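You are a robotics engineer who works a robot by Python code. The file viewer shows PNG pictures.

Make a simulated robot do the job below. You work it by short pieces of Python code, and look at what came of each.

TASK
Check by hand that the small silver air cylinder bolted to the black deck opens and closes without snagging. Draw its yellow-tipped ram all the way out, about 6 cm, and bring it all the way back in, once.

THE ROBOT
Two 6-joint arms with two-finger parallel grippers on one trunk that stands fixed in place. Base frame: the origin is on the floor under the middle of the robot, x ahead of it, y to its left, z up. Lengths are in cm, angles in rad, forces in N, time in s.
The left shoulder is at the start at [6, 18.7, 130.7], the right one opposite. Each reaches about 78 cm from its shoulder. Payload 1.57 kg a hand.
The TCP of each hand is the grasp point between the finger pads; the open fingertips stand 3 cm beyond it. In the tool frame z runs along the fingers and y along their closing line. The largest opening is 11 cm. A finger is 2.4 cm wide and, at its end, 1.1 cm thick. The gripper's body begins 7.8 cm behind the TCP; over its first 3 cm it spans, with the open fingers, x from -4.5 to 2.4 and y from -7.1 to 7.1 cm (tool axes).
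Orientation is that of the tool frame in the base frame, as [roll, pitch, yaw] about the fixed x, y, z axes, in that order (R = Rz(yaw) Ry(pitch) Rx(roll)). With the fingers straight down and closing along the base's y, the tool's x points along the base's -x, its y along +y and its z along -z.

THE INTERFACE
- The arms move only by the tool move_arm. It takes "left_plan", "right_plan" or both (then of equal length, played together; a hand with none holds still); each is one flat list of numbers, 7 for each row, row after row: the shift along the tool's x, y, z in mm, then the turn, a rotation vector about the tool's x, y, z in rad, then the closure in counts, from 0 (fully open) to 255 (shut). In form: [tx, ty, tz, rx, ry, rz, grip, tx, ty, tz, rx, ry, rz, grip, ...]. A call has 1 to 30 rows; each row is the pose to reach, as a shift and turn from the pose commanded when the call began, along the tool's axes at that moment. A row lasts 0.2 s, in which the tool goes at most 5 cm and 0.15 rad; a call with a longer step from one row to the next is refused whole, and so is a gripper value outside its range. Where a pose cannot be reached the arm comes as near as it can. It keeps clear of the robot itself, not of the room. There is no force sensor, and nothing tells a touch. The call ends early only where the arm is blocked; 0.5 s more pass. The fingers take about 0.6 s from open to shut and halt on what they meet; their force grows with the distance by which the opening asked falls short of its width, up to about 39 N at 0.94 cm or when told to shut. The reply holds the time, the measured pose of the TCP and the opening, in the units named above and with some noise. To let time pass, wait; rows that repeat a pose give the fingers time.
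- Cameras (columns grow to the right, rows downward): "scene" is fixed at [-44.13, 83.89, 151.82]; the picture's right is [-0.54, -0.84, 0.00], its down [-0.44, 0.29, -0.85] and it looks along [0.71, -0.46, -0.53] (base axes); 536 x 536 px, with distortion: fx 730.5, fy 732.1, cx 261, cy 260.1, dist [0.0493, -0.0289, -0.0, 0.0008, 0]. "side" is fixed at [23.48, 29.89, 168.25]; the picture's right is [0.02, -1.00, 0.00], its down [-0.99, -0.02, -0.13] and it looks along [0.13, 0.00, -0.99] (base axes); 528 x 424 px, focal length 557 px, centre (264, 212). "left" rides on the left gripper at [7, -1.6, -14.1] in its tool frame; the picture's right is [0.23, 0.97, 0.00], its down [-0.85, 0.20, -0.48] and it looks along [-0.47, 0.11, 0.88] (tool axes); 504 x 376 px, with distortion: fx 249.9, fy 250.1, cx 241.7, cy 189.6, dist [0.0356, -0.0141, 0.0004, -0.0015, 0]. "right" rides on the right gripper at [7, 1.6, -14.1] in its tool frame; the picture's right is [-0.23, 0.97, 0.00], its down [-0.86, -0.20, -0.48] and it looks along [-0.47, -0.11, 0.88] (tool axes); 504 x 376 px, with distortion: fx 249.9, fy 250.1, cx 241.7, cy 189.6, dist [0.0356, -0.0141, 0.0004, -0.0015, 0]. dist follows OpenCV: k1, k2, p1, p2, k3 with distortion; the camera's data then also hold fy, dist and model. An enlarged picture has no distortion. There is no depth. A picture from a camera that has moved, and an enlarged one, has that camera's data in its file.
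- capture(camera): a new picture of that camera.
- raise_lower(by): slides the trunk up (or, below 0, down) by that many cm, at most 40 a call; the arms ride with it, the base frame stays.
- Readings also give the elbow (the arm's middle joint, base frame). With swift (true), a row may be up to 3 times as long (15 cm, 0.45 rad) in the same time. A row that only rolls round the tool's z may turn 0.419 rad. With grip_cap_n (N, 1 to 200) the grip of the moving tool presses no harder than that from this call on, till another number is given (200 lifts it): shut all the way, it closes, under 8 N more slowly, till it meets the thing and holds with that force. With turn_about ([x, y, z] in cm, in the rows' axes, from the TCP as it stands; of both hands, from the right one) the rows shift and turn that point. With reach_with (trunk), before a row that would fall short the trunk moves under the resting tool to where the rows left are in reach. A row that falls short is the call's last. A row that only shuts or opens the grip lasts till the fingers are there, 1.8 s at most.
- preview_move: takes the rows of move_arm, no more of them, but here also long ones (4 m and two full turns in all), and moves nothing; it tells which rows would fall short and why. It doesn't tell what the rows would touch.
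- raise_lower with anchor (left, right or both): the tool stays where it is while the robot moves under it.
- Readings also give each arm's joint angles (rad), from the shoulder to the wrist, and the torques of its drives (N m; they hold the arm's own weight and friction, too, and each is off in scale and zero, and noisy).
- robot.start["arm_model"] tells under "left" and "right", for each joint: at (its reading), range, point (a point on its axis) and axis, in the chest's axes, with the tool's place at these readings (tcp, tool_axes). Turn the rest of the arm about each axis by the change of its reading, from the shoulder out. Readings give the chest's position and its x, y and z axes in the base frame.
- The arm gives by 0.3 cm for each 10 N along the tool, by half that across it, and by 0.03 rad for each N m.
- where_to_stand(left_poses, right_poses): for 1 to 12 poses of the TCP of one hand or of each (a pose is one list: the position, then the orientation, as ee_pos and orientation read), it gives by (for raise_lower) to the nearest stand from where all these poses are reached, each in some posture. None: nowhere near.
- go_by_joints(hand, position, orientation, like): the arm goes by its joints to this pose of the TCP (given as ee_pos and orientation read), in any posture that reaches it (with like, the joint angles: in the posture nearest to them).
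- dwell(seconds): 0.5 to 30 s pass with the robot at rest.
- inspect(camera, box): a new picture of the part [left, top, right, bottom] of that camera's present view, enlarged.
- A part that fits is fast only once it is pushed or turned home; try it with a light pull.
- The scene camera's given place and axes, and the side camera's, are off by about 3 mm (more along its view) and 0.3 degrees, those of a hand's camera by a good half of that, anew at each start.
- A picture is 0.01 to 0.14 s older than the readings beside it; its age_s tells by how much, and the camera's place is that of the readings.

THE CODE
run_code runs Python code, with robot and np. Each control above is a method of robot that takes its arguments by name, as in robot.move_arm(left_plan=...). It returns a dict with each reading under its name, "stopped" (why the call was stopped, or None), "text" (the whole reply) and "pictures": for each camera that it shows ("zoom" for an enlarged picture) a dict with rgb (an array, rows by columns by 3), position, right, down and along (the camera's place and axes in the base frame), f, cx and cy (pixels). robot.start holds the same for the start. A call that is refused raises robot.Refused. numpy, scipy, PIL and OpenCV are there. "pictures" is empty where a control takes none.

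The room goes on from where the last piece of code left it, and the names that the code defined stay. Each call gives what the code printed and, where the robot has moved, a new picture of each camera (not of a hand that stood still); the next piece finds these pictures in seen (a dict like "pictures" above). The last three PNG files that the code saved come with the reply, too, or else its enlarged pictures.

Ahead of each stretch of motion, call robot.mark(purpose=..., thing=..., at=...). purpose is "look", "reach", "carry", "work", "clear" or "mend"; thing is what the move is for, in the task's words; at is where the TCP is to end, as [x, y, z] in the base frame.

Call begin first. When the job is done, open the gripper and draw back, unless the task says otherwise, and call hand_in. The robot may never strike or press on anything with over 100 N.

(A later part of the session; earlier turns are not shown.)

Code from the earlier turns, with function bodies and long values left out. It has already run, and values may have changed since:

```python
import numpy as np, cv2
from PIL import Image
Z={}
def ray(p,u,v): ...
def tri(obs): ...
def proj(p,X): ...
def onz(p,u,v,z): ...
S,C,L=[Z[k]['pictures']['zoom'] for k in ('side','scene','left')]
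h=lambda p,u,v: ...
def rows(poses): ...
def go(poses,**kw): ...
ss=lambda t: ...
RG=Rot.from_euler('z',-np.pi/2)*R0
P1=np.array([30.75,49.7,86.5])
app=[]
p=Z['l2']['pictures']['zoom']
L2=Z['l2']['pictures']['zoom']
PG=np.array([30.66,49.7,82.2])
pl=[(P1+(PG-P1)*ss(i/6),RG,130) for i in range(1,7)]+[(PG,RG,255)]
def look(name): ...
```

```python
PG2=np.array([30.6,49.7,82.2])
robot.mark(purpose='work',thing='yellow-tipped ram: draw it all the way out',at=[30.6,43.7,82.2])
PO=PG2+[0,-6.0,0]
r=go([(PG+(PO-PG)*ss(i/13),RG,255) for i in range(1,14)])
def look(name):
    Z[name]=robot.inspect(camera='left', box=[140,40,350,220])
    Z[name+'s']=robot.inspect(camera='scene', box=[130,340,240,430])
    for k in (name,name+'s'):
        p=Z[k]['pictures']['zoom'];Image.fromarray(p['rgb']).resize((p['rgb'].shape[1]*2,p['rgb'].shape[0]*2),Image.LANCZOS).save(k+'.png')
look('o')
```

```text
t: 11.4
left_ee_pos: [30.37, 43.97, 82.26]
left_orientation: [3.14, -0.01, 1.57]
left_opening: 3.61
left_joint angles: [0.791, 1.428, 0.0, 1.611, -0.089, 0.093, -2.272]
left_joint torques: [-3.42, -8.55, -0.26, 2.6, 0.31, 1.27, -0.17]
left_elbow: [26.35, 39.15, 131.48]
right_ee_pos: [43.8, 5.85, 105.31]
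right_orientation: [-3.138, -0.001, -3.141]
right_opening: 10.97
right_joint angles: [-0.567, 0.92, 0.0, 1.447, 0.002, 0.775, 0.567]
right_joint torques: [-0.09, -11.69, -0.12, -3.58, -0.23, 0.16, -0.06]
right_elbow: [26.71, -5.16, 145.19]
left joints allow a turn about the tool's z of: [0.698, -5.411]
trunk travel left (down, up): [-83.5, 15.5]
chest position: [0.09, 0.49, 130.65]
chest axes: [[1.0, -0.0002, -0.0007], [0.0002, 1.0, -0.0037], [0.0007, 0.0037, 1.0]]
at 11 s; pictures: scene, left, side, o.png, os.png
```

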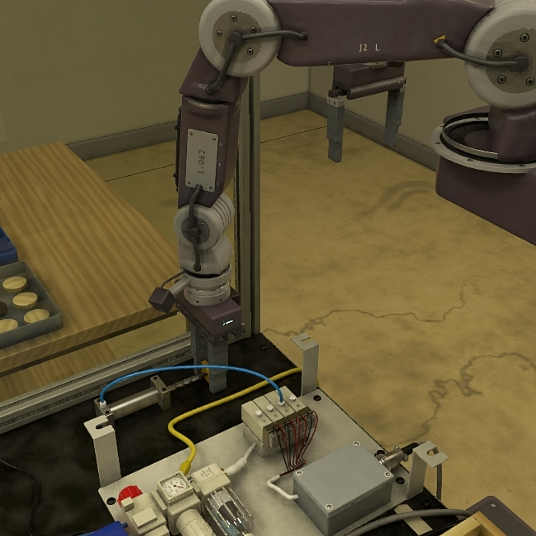

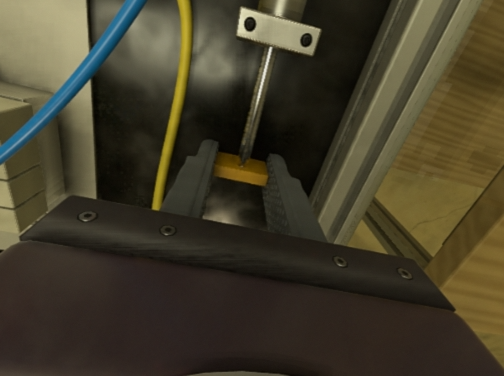

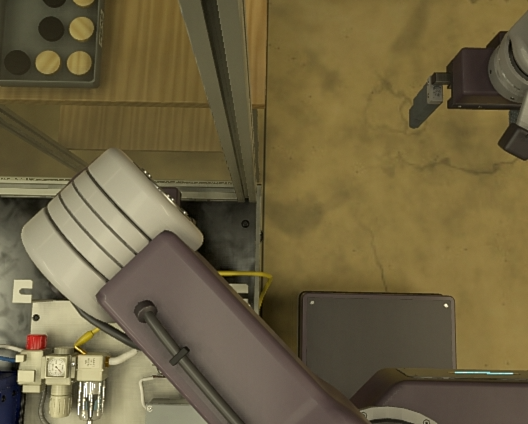

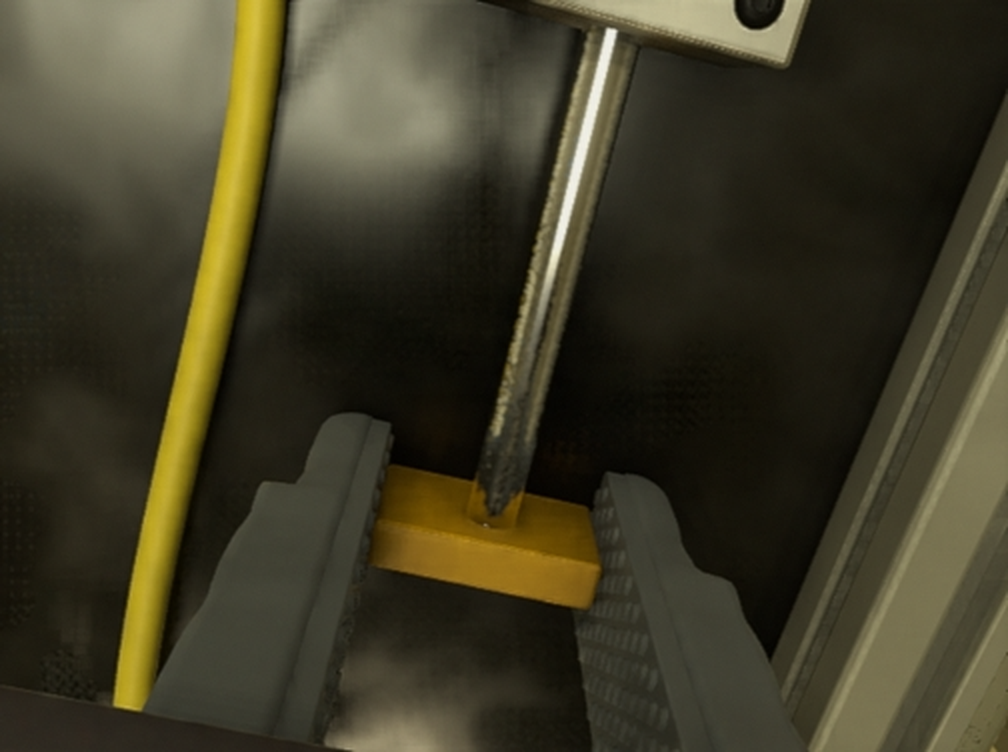

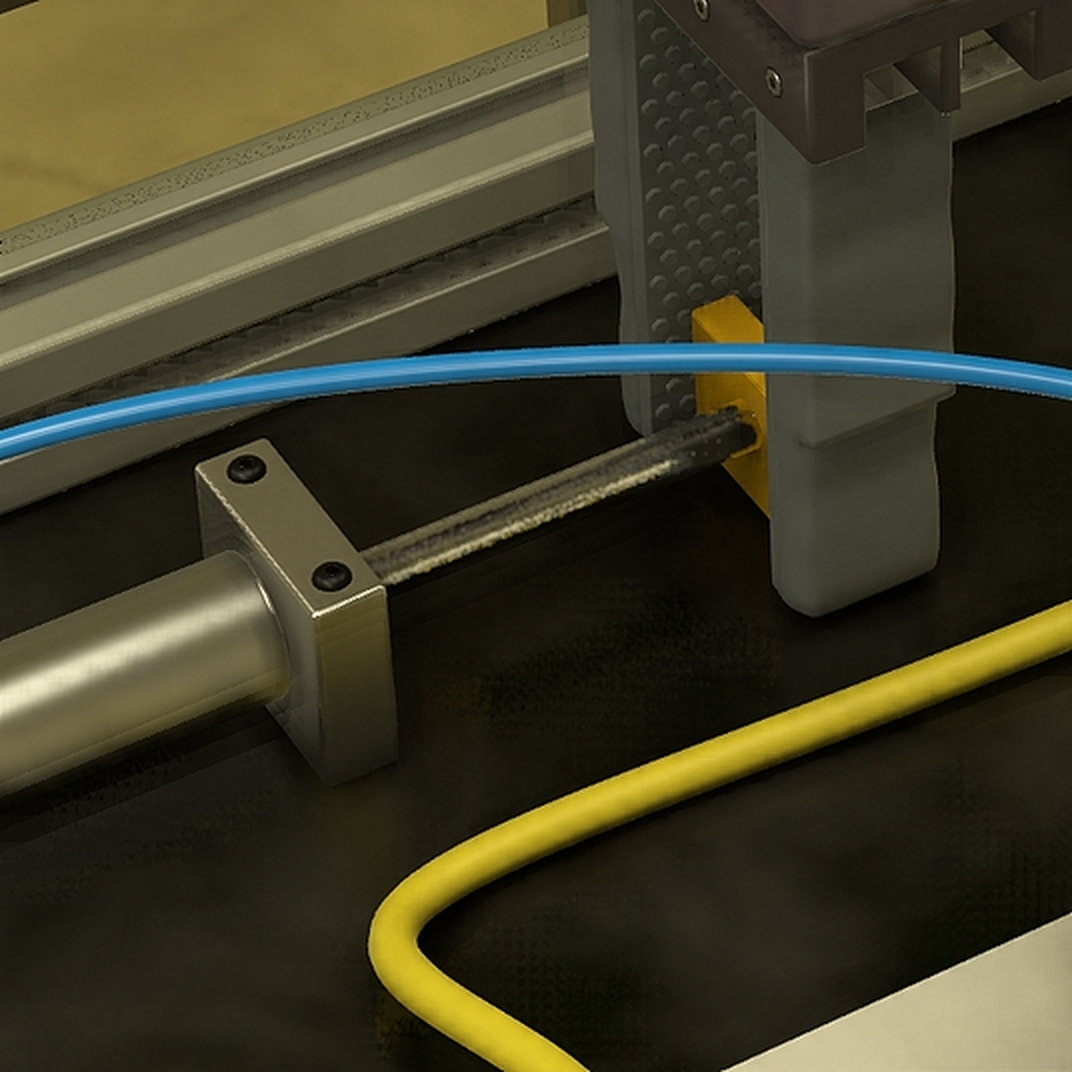

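```python
def platecorner(name):
    p=Z[name]['pictures']['zoom'];im=p['rgb'].astype(float)
    m=(im[...,0]>90)&(im[...,0]>1.25*im[...,1])&(im[...,2]<0.35*im[...,0])
    ys,xs=np.nonzero(m);y0=ys.min()
    sel=(ys>y0+14)&(ys<y0+20)
    xl=np.mean([xs[ys==y].min() for y in np.unique(ys[sel])])
    return p,xl,y0
def travel(name,ref='gs'):
    out=[]
    for n in (ref,name):
        p,xl,y0=platecorner(n)
        o,d=ray(p,xl,y0+9); X=o+d*(32.55-o[0])/d[0]
        X2=onz(p,xl,y0+9,81.1)
        out.append((X,X2));print(n,xl,y0,X.round(2),X2.round(2))
    # 1-D fit along y using the column only
    p,xl,_=platecorner(name);p0,xl0,_=platecorner(ref)
    ys=np.linspace(40,52,1201);us=np.array([proj(p,[32.6,y,81.1])[0] for y in ys])
    ya=ys[np.argmin(abs(us-xl0))];yb=ys[np.argmin(abs(us-xl))]
    print('travel',round(ya-yb,2))
travel('os')
```

```text
gs 186.0 212 [32.55 50.48 81.05] [32.49 50.5  81.1 ]
os 347.4 148 [32.55 44.94 81.03] [32.48 44.97 81.1 ]
travel 5.54
at 11 s; pictures: none, as the robot has not moved
```

```python
PO2=PO+[0,-0.4,0]
robot.mark(purpose='work',thing='yellow-tipped ram: draw it out to its stop',at=list(PO2))
r=go([(PO+(PO2-PO)*ss(i/3),RG,255) for i in range(1,4)])
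look('o2');travel('o2s')
```

```text
t: 12.4
left_ee_pos: [30.45, 43.64, 82.17]
left_orientation: [-3.141, -0.008, 1.57]
left_opening: 3.61
left_joint angles: [0.784, 1.426, 0.0, 1.62, -0.087, 0.087, -2.267]
left_joint torques: [-3.57, -8.18, 0.06, 2.91, 0.15, 1.26, 0.01]
left_elbow: [26.55, 39.13, 131.47]
right_ee_pos: [43.72, 5.62, 105.22]
right_orientation: [-3.138, -0.001, -3.141]
right_opening: 10.97
right_joint angles: [-0.569, 0.92, 0.0, 1.447, 0.002, 0.775, 0.567]
right_joint torques: [0.01, -12.52, -0.21, -3.3, -0.24, 0.11, -0.1]
right_elbow: [26.71, -5.16, 145.19]
left joints allow a turn about the tool's z of: [0.698, -5.411]
trunk travel left (down, up): [-83.5, 15.5]
chest position: [0.07, 0.51, 130.65]
chest axes: [[1.0, 0.0001, -0.0006], [-0.0001, 1.0, -0.0037], [0.0006, 0.0037, 1.0]]
gs 186.0 212 [32.55 50.48 81.05] [32.49 50.5  81.1 ]
o2s 357.2 144 [32.55 44.59 81.04] [32.48 44.63 81.1 ]
travel 5.88
at 12 s; pictures: scene, left, side, o2.png, o2s.png
```

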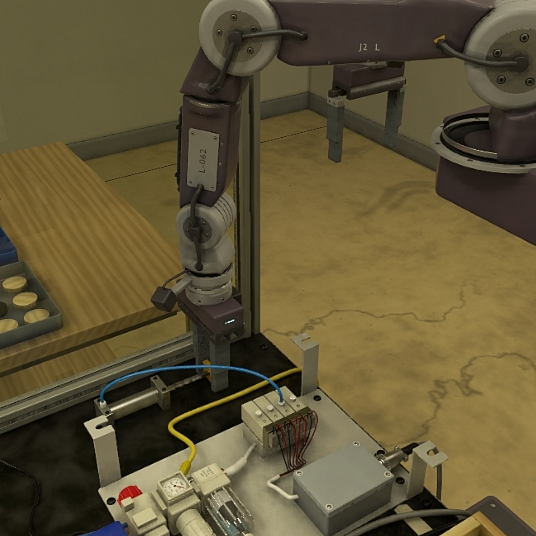

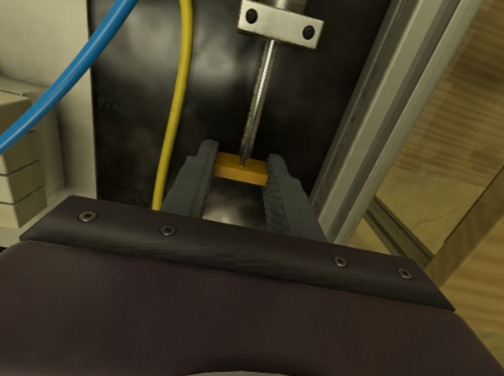

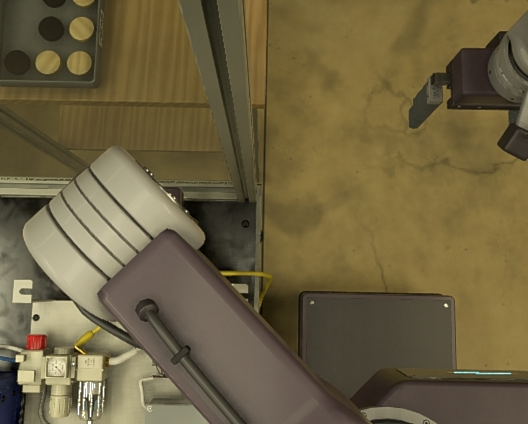

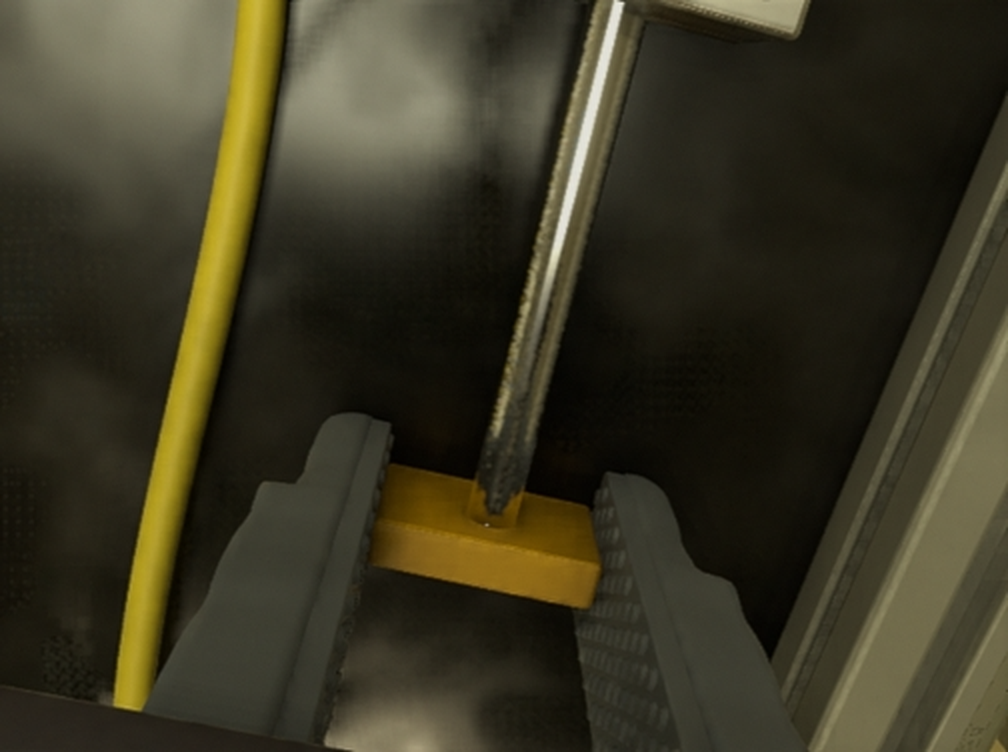

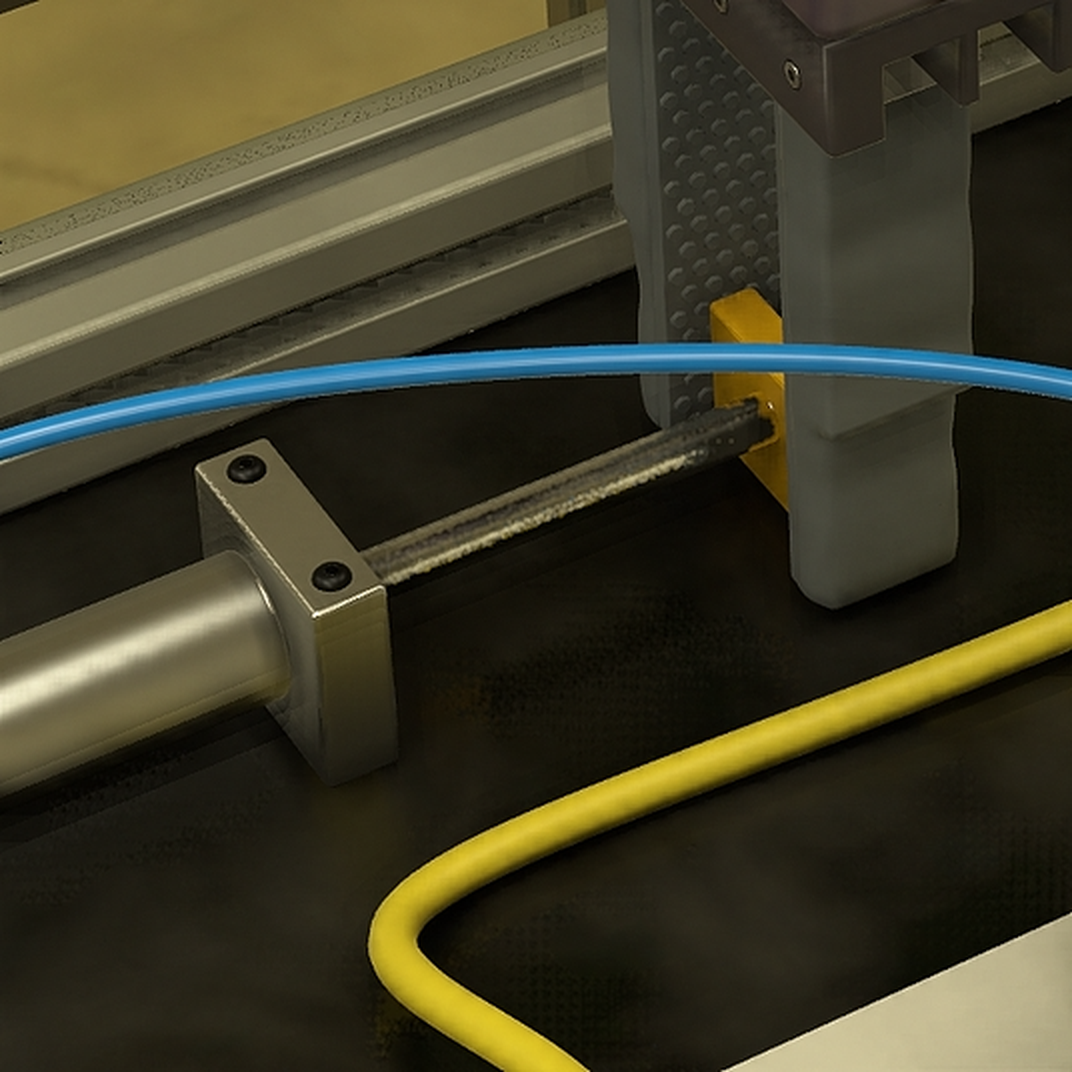

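```python
PO3=PO2+[0,-0.5,0]
robot.mark(purpose='work',thing='yellow-tipped ram: draw it out to its stop',at=list(PO3))
r=go([(PO2+(PO3-PO2)*ss(i/3),RG,255) for i in range(1,4)])
look('o3');travel('o3s')
```

```text
t: 13.2
left_ee_pos: [30.52, 43.65, 82.28]
left_orientation: [3.14, -0.01, 1.57]
left_opening: 3.61
left_joint angles: [0.775, 1.421, 0.0, 1.635, -0.148, 0.073, -2.199]
left_joint torques: [-7.06, -6.8, -0.11, 6.06, 0.63, 1.94, -0.11]
left_elbow: [26.71, 39.09, 131.51]
right_ee_pos: [43.8, 5.94, 105.19]
right_orientation: [-3.137, -0.001, 3.141]
right_opening: 10.97
right_joint angles: [-0.565, 0.92, 0.0, 1.45, 0.002, 0.773, 0.565]
right_joint torques: [0.51, -12.56, -0.32, -3.01, -0.13, 0.02, -0.16]
right_elbow: [26.71, -5.16, 145.19]
left joints allow a turn about the tool's z of: [0.698, -5.411]
trunk travel left (down, up): [-83.5, 15.5]
chest position: [0.13, 0.79, 130.62]
chest axes: [[1.0, 0.0006, -0.0004], [-0.0006, 1.0, -0.0061], [0.0004, 0.0061, 1.0]]
gs 186.0 212 [32.55 50.48 81.05] [32.49 50.5  81.1 ]
o3s 358.0 143 [32.55 44.56 81.06] [32.51 44.58 81.1 ]
travel 5.91
at 13 s; pictures: scene, side, o3.png, o3s.png
```

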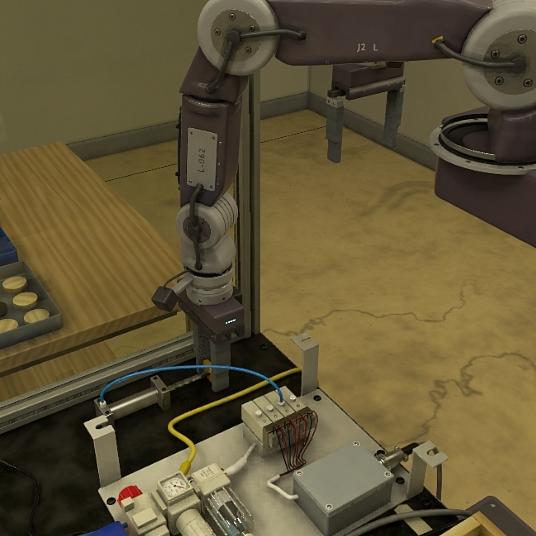

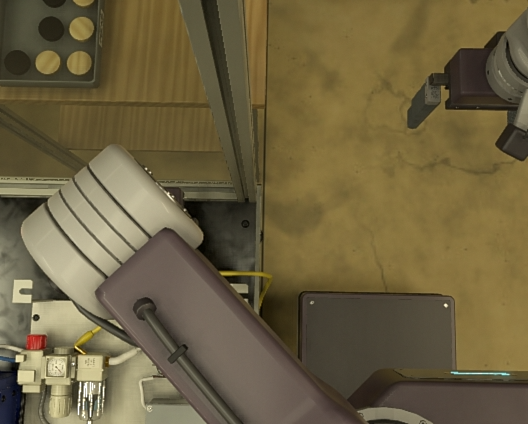

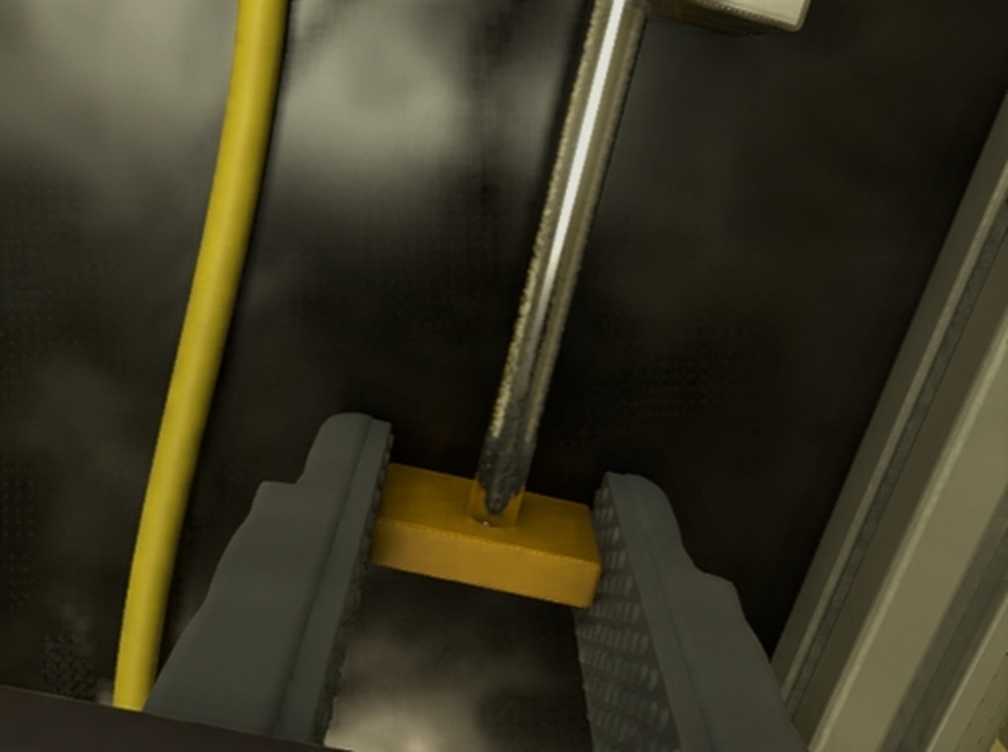

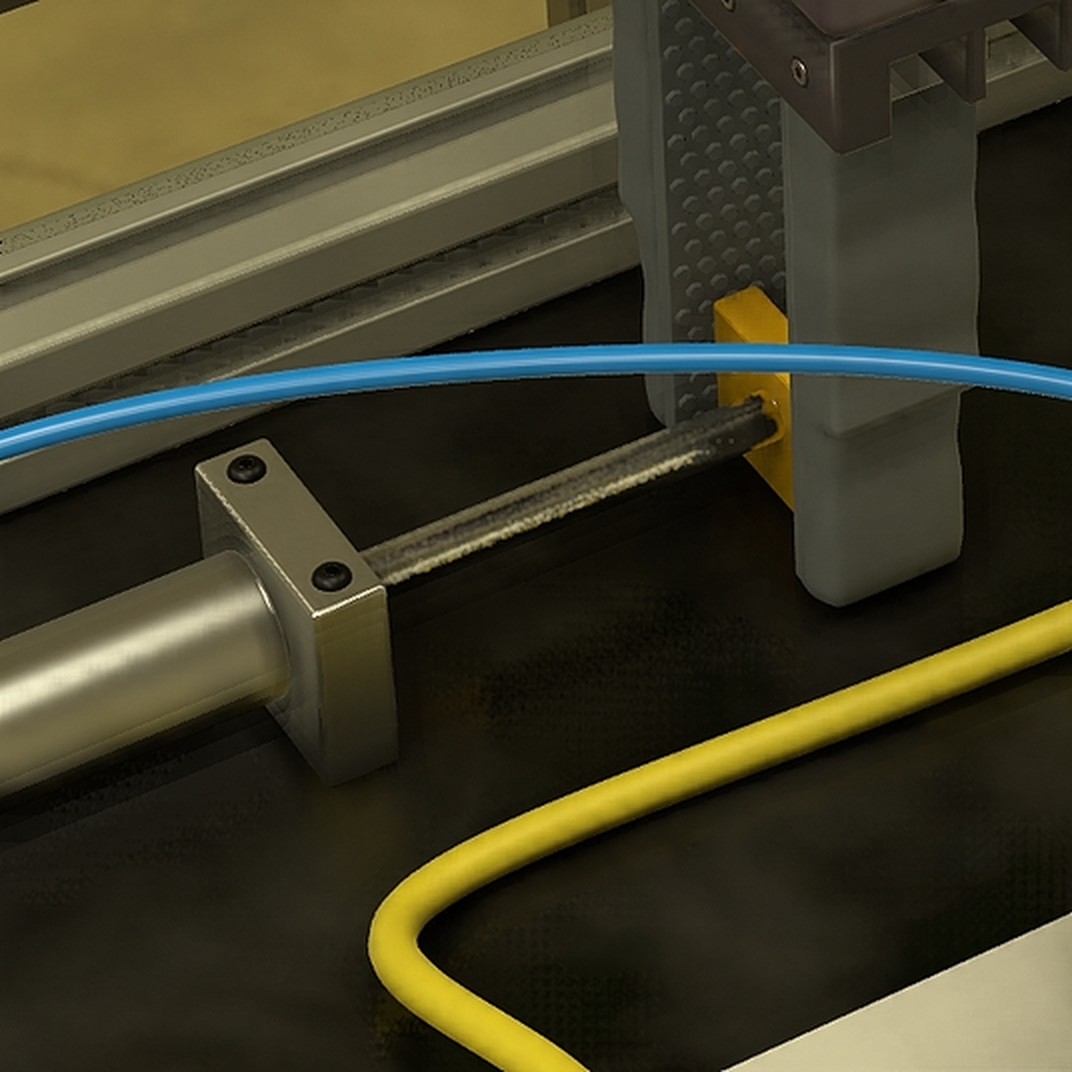

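```python
PI=np.array([30.62,49.7+0.72,82.2])
robot.mark(purpose='work',thing='yellow-tipped ram: push it all the way back in',at=[30.6,49.7,82.2])
r=go([(PO3+(PI-PO3)*ss(i/16),RG,255) for i in range(1,17)])
look('i');travel('is')
```

```text
t: 16.7
left_ee_pos: [30.52, 49.52, 82.29]
left_orientation: [-3.139, 0.013, 1.57]
left_opening: 3.61
left_joint angles: [0.909, 1.492, 0.0, 1.34, 0.024, 0.318, -2.505]
left_joint torques: [5.15, -15.69, -0.15, -5.56, -1.26, -2.42, 0.0]
left_elbow: [23.81, 41.46, 129.59]
right_ee_pos: [43.78, 5.49, 105.24]
right_orientation: [-3.141, -0.002, -3.14]
right_opening: 10.97
right_joint angles: [-0.572, 0.922, 0.0, 1.447, -0.002, 0.775, 0.574]
right_joint torques: [0.29, -12.81, -0.29, -3.09, -0.19, 0.01, -0.17]
right_elbow: [26.87, -5.11, 145.12]
left joints allow a turn about the tool's z of: [0.524, -5.411]
trunk travel left (down, up): [-83.5, 15.5]
chest position: [0.26, -0.14, 130.66]
chest axes: [[1.0, -0.0005, -0.0021], [0.0005, 1.0, 0.0008], [0.0021, -0.0008, 1.0]]
gs 186.0 212 [32.55 50.48 81.05] [32.49 50.5  81.1 ]
is 186.8 213 [32.55 50.46 81.  ] [32.44 50.5  81.1 ]
travel 0.02
at 17 s; pictures: scene, right, left, side, i.png, is.png
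```

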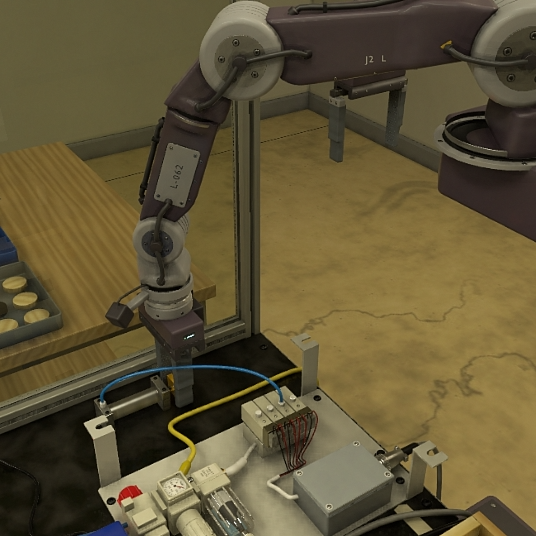

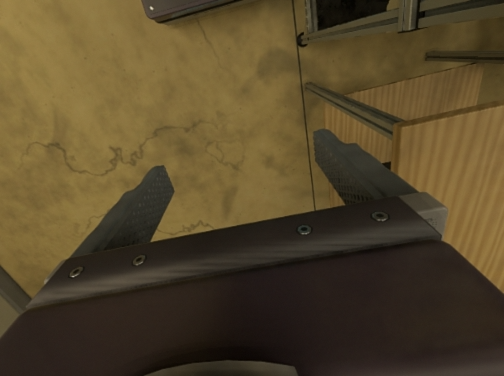

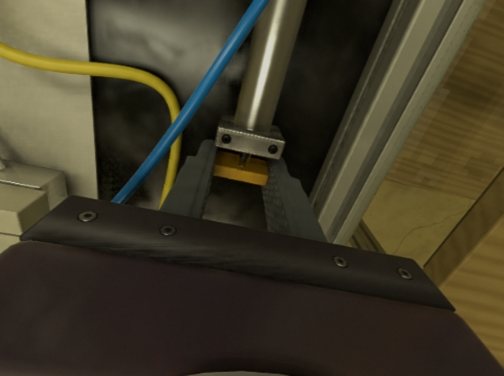

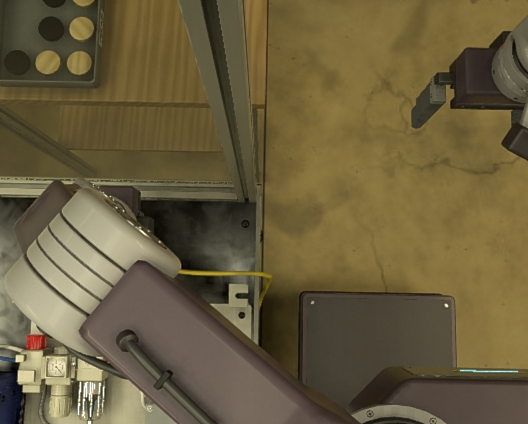

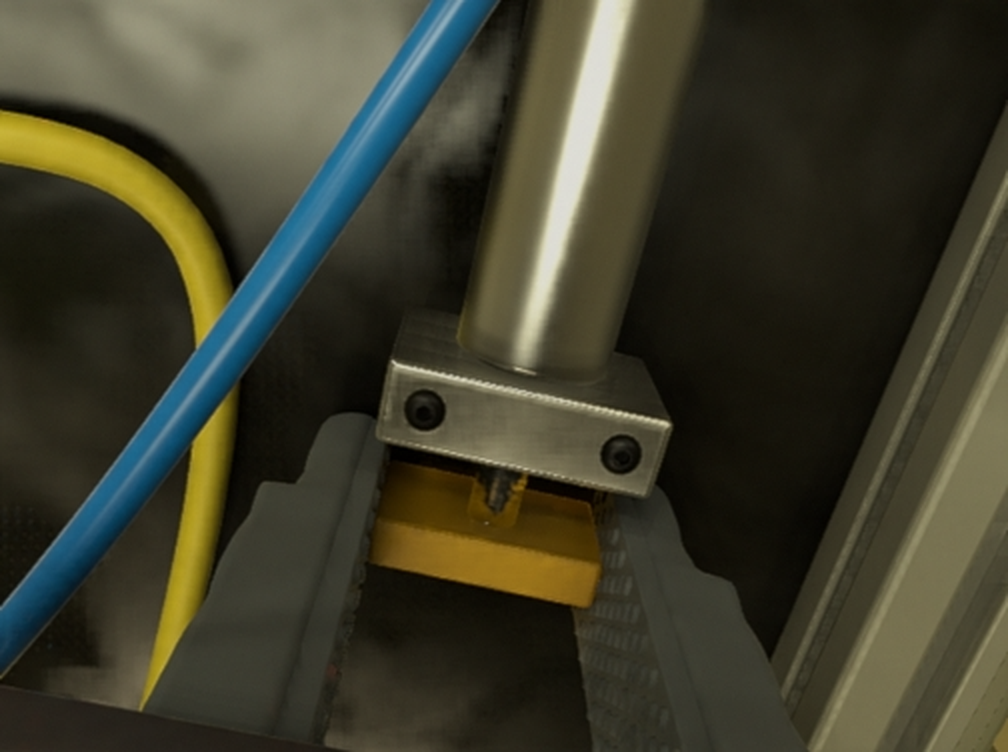

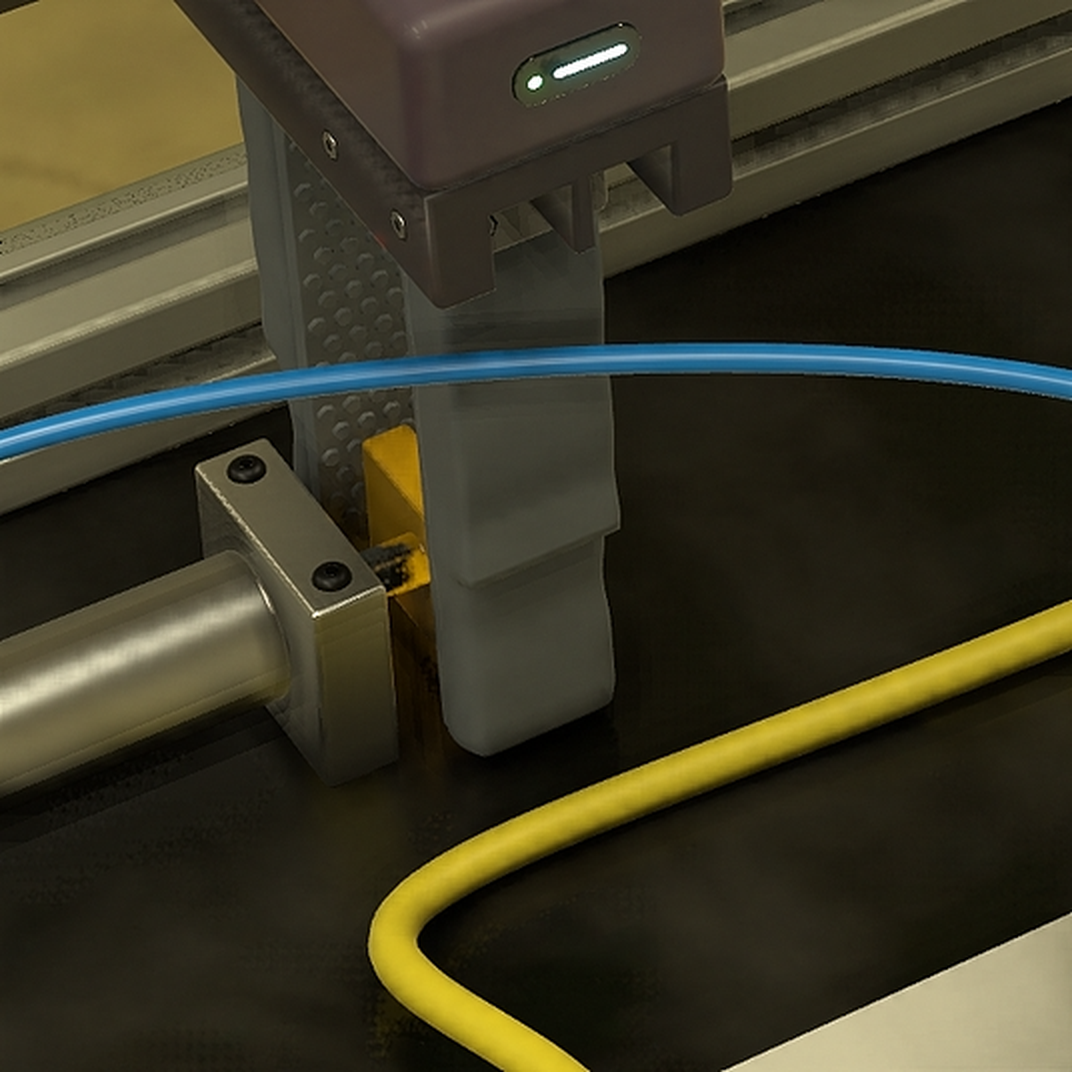

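```python
PE=np.array([24.0,49.7,99.0])
robot.mark(purpose='clear',thing='yellow-tipped ram of the air cylinder',at=list(PE))
PR=np.array([30.66,49.72,82.2])
pl=[((PI+PR)/2,RG,255),(PR,RG,255),(PR,RG,130)]
for i in range(1,15):
    z=PR[2]+(PE[2]-PR[2])*ss(i/13); x=PR[0]+(PE[0]-PR[0])*ss((i-8)/6)
    pl.append(([x,49.7,z],RG,round(130*(1-ss((i-9)/5)))))
r=go(pl)
Z['es']=robot.inspect(camera='scene', box=[130,340,240,430])
Z['ec']=robot.inspect(camera='scene', box=[85,340,205,460])
travel('es')
```

```text
t: 20.7
left_ee_pos: [23.87, 49.39, 99.0]
left_orientation: [3.14, -0.003, 1.57]
left_opening: 10.94
left_joint angles: [1.042, 0.881, 0.0, 1.941, 0.002, 0.314, -2.616]
left_joint torques: [0.15, -9.78, -0.2, -1.44, -0.12, 0.04, -0.05]
left_elbow: [18.24, 39.41, 146.44]
right_ee_pos: [43.77, 5.69, 105.12]
right_orientation: [-3.139, -0.002, -3.14]
right_opening: 10.97
right_joint angles: [-0.571, 0.922, 0.0, 1.445, 0.0, 0.775, 0.571]
right_joint torques: [0.05, -12.6, -0.33, -3.1, -0.23, 0.03, -0.12]
right_elbow: [27.05, -5.44, 145.11]
left joints allow a turn about the tool's z of: [0.349, -5.585]
trunk travel left (down, up): [-83.5, 15.5]
chest position: [0.18, 0.17, 130.55]
chest axes: [[1.0, 0.0, -0.001], [0.0, 1.0, -0.0018], [0.001, 0.0018, 1.0]]
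gs 186.0 212 [32.55 50.48 81.05] [32.49 50.5  81.1 ]
es 182.2 212 [32.55 50.6  81.11] [32.56 50.6  81.1 ]
travel -0.13
at 21 s; pictures: scene, left, side, 034_zoom.png, 035_zoom.png
```

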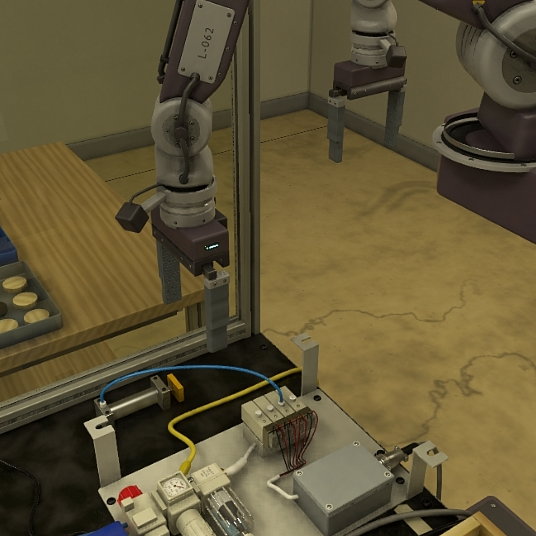

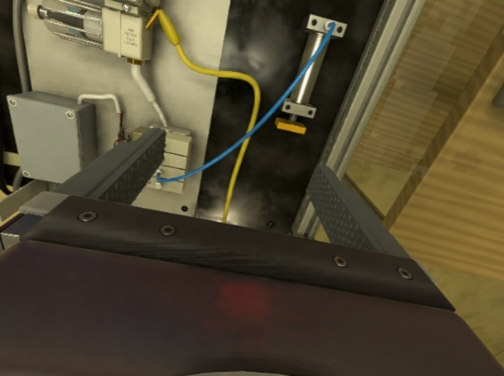

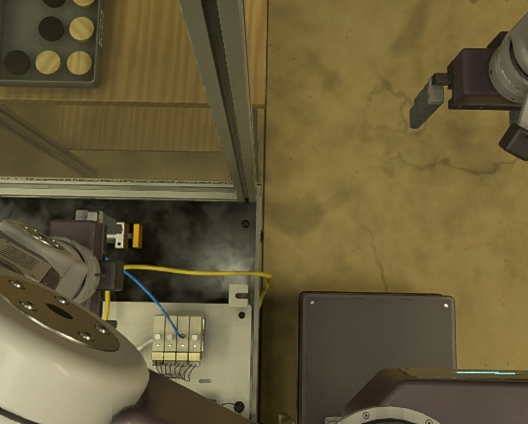

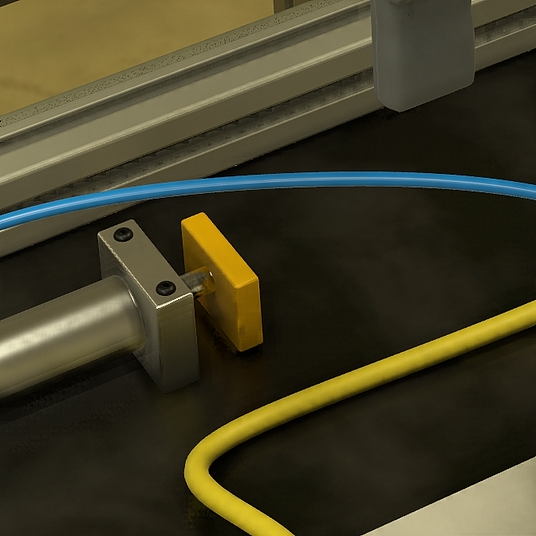

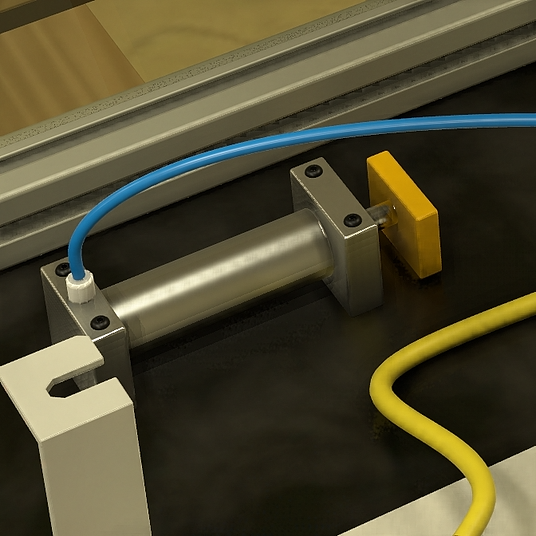

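Request:
hand_in()

```text
Handed in.
```

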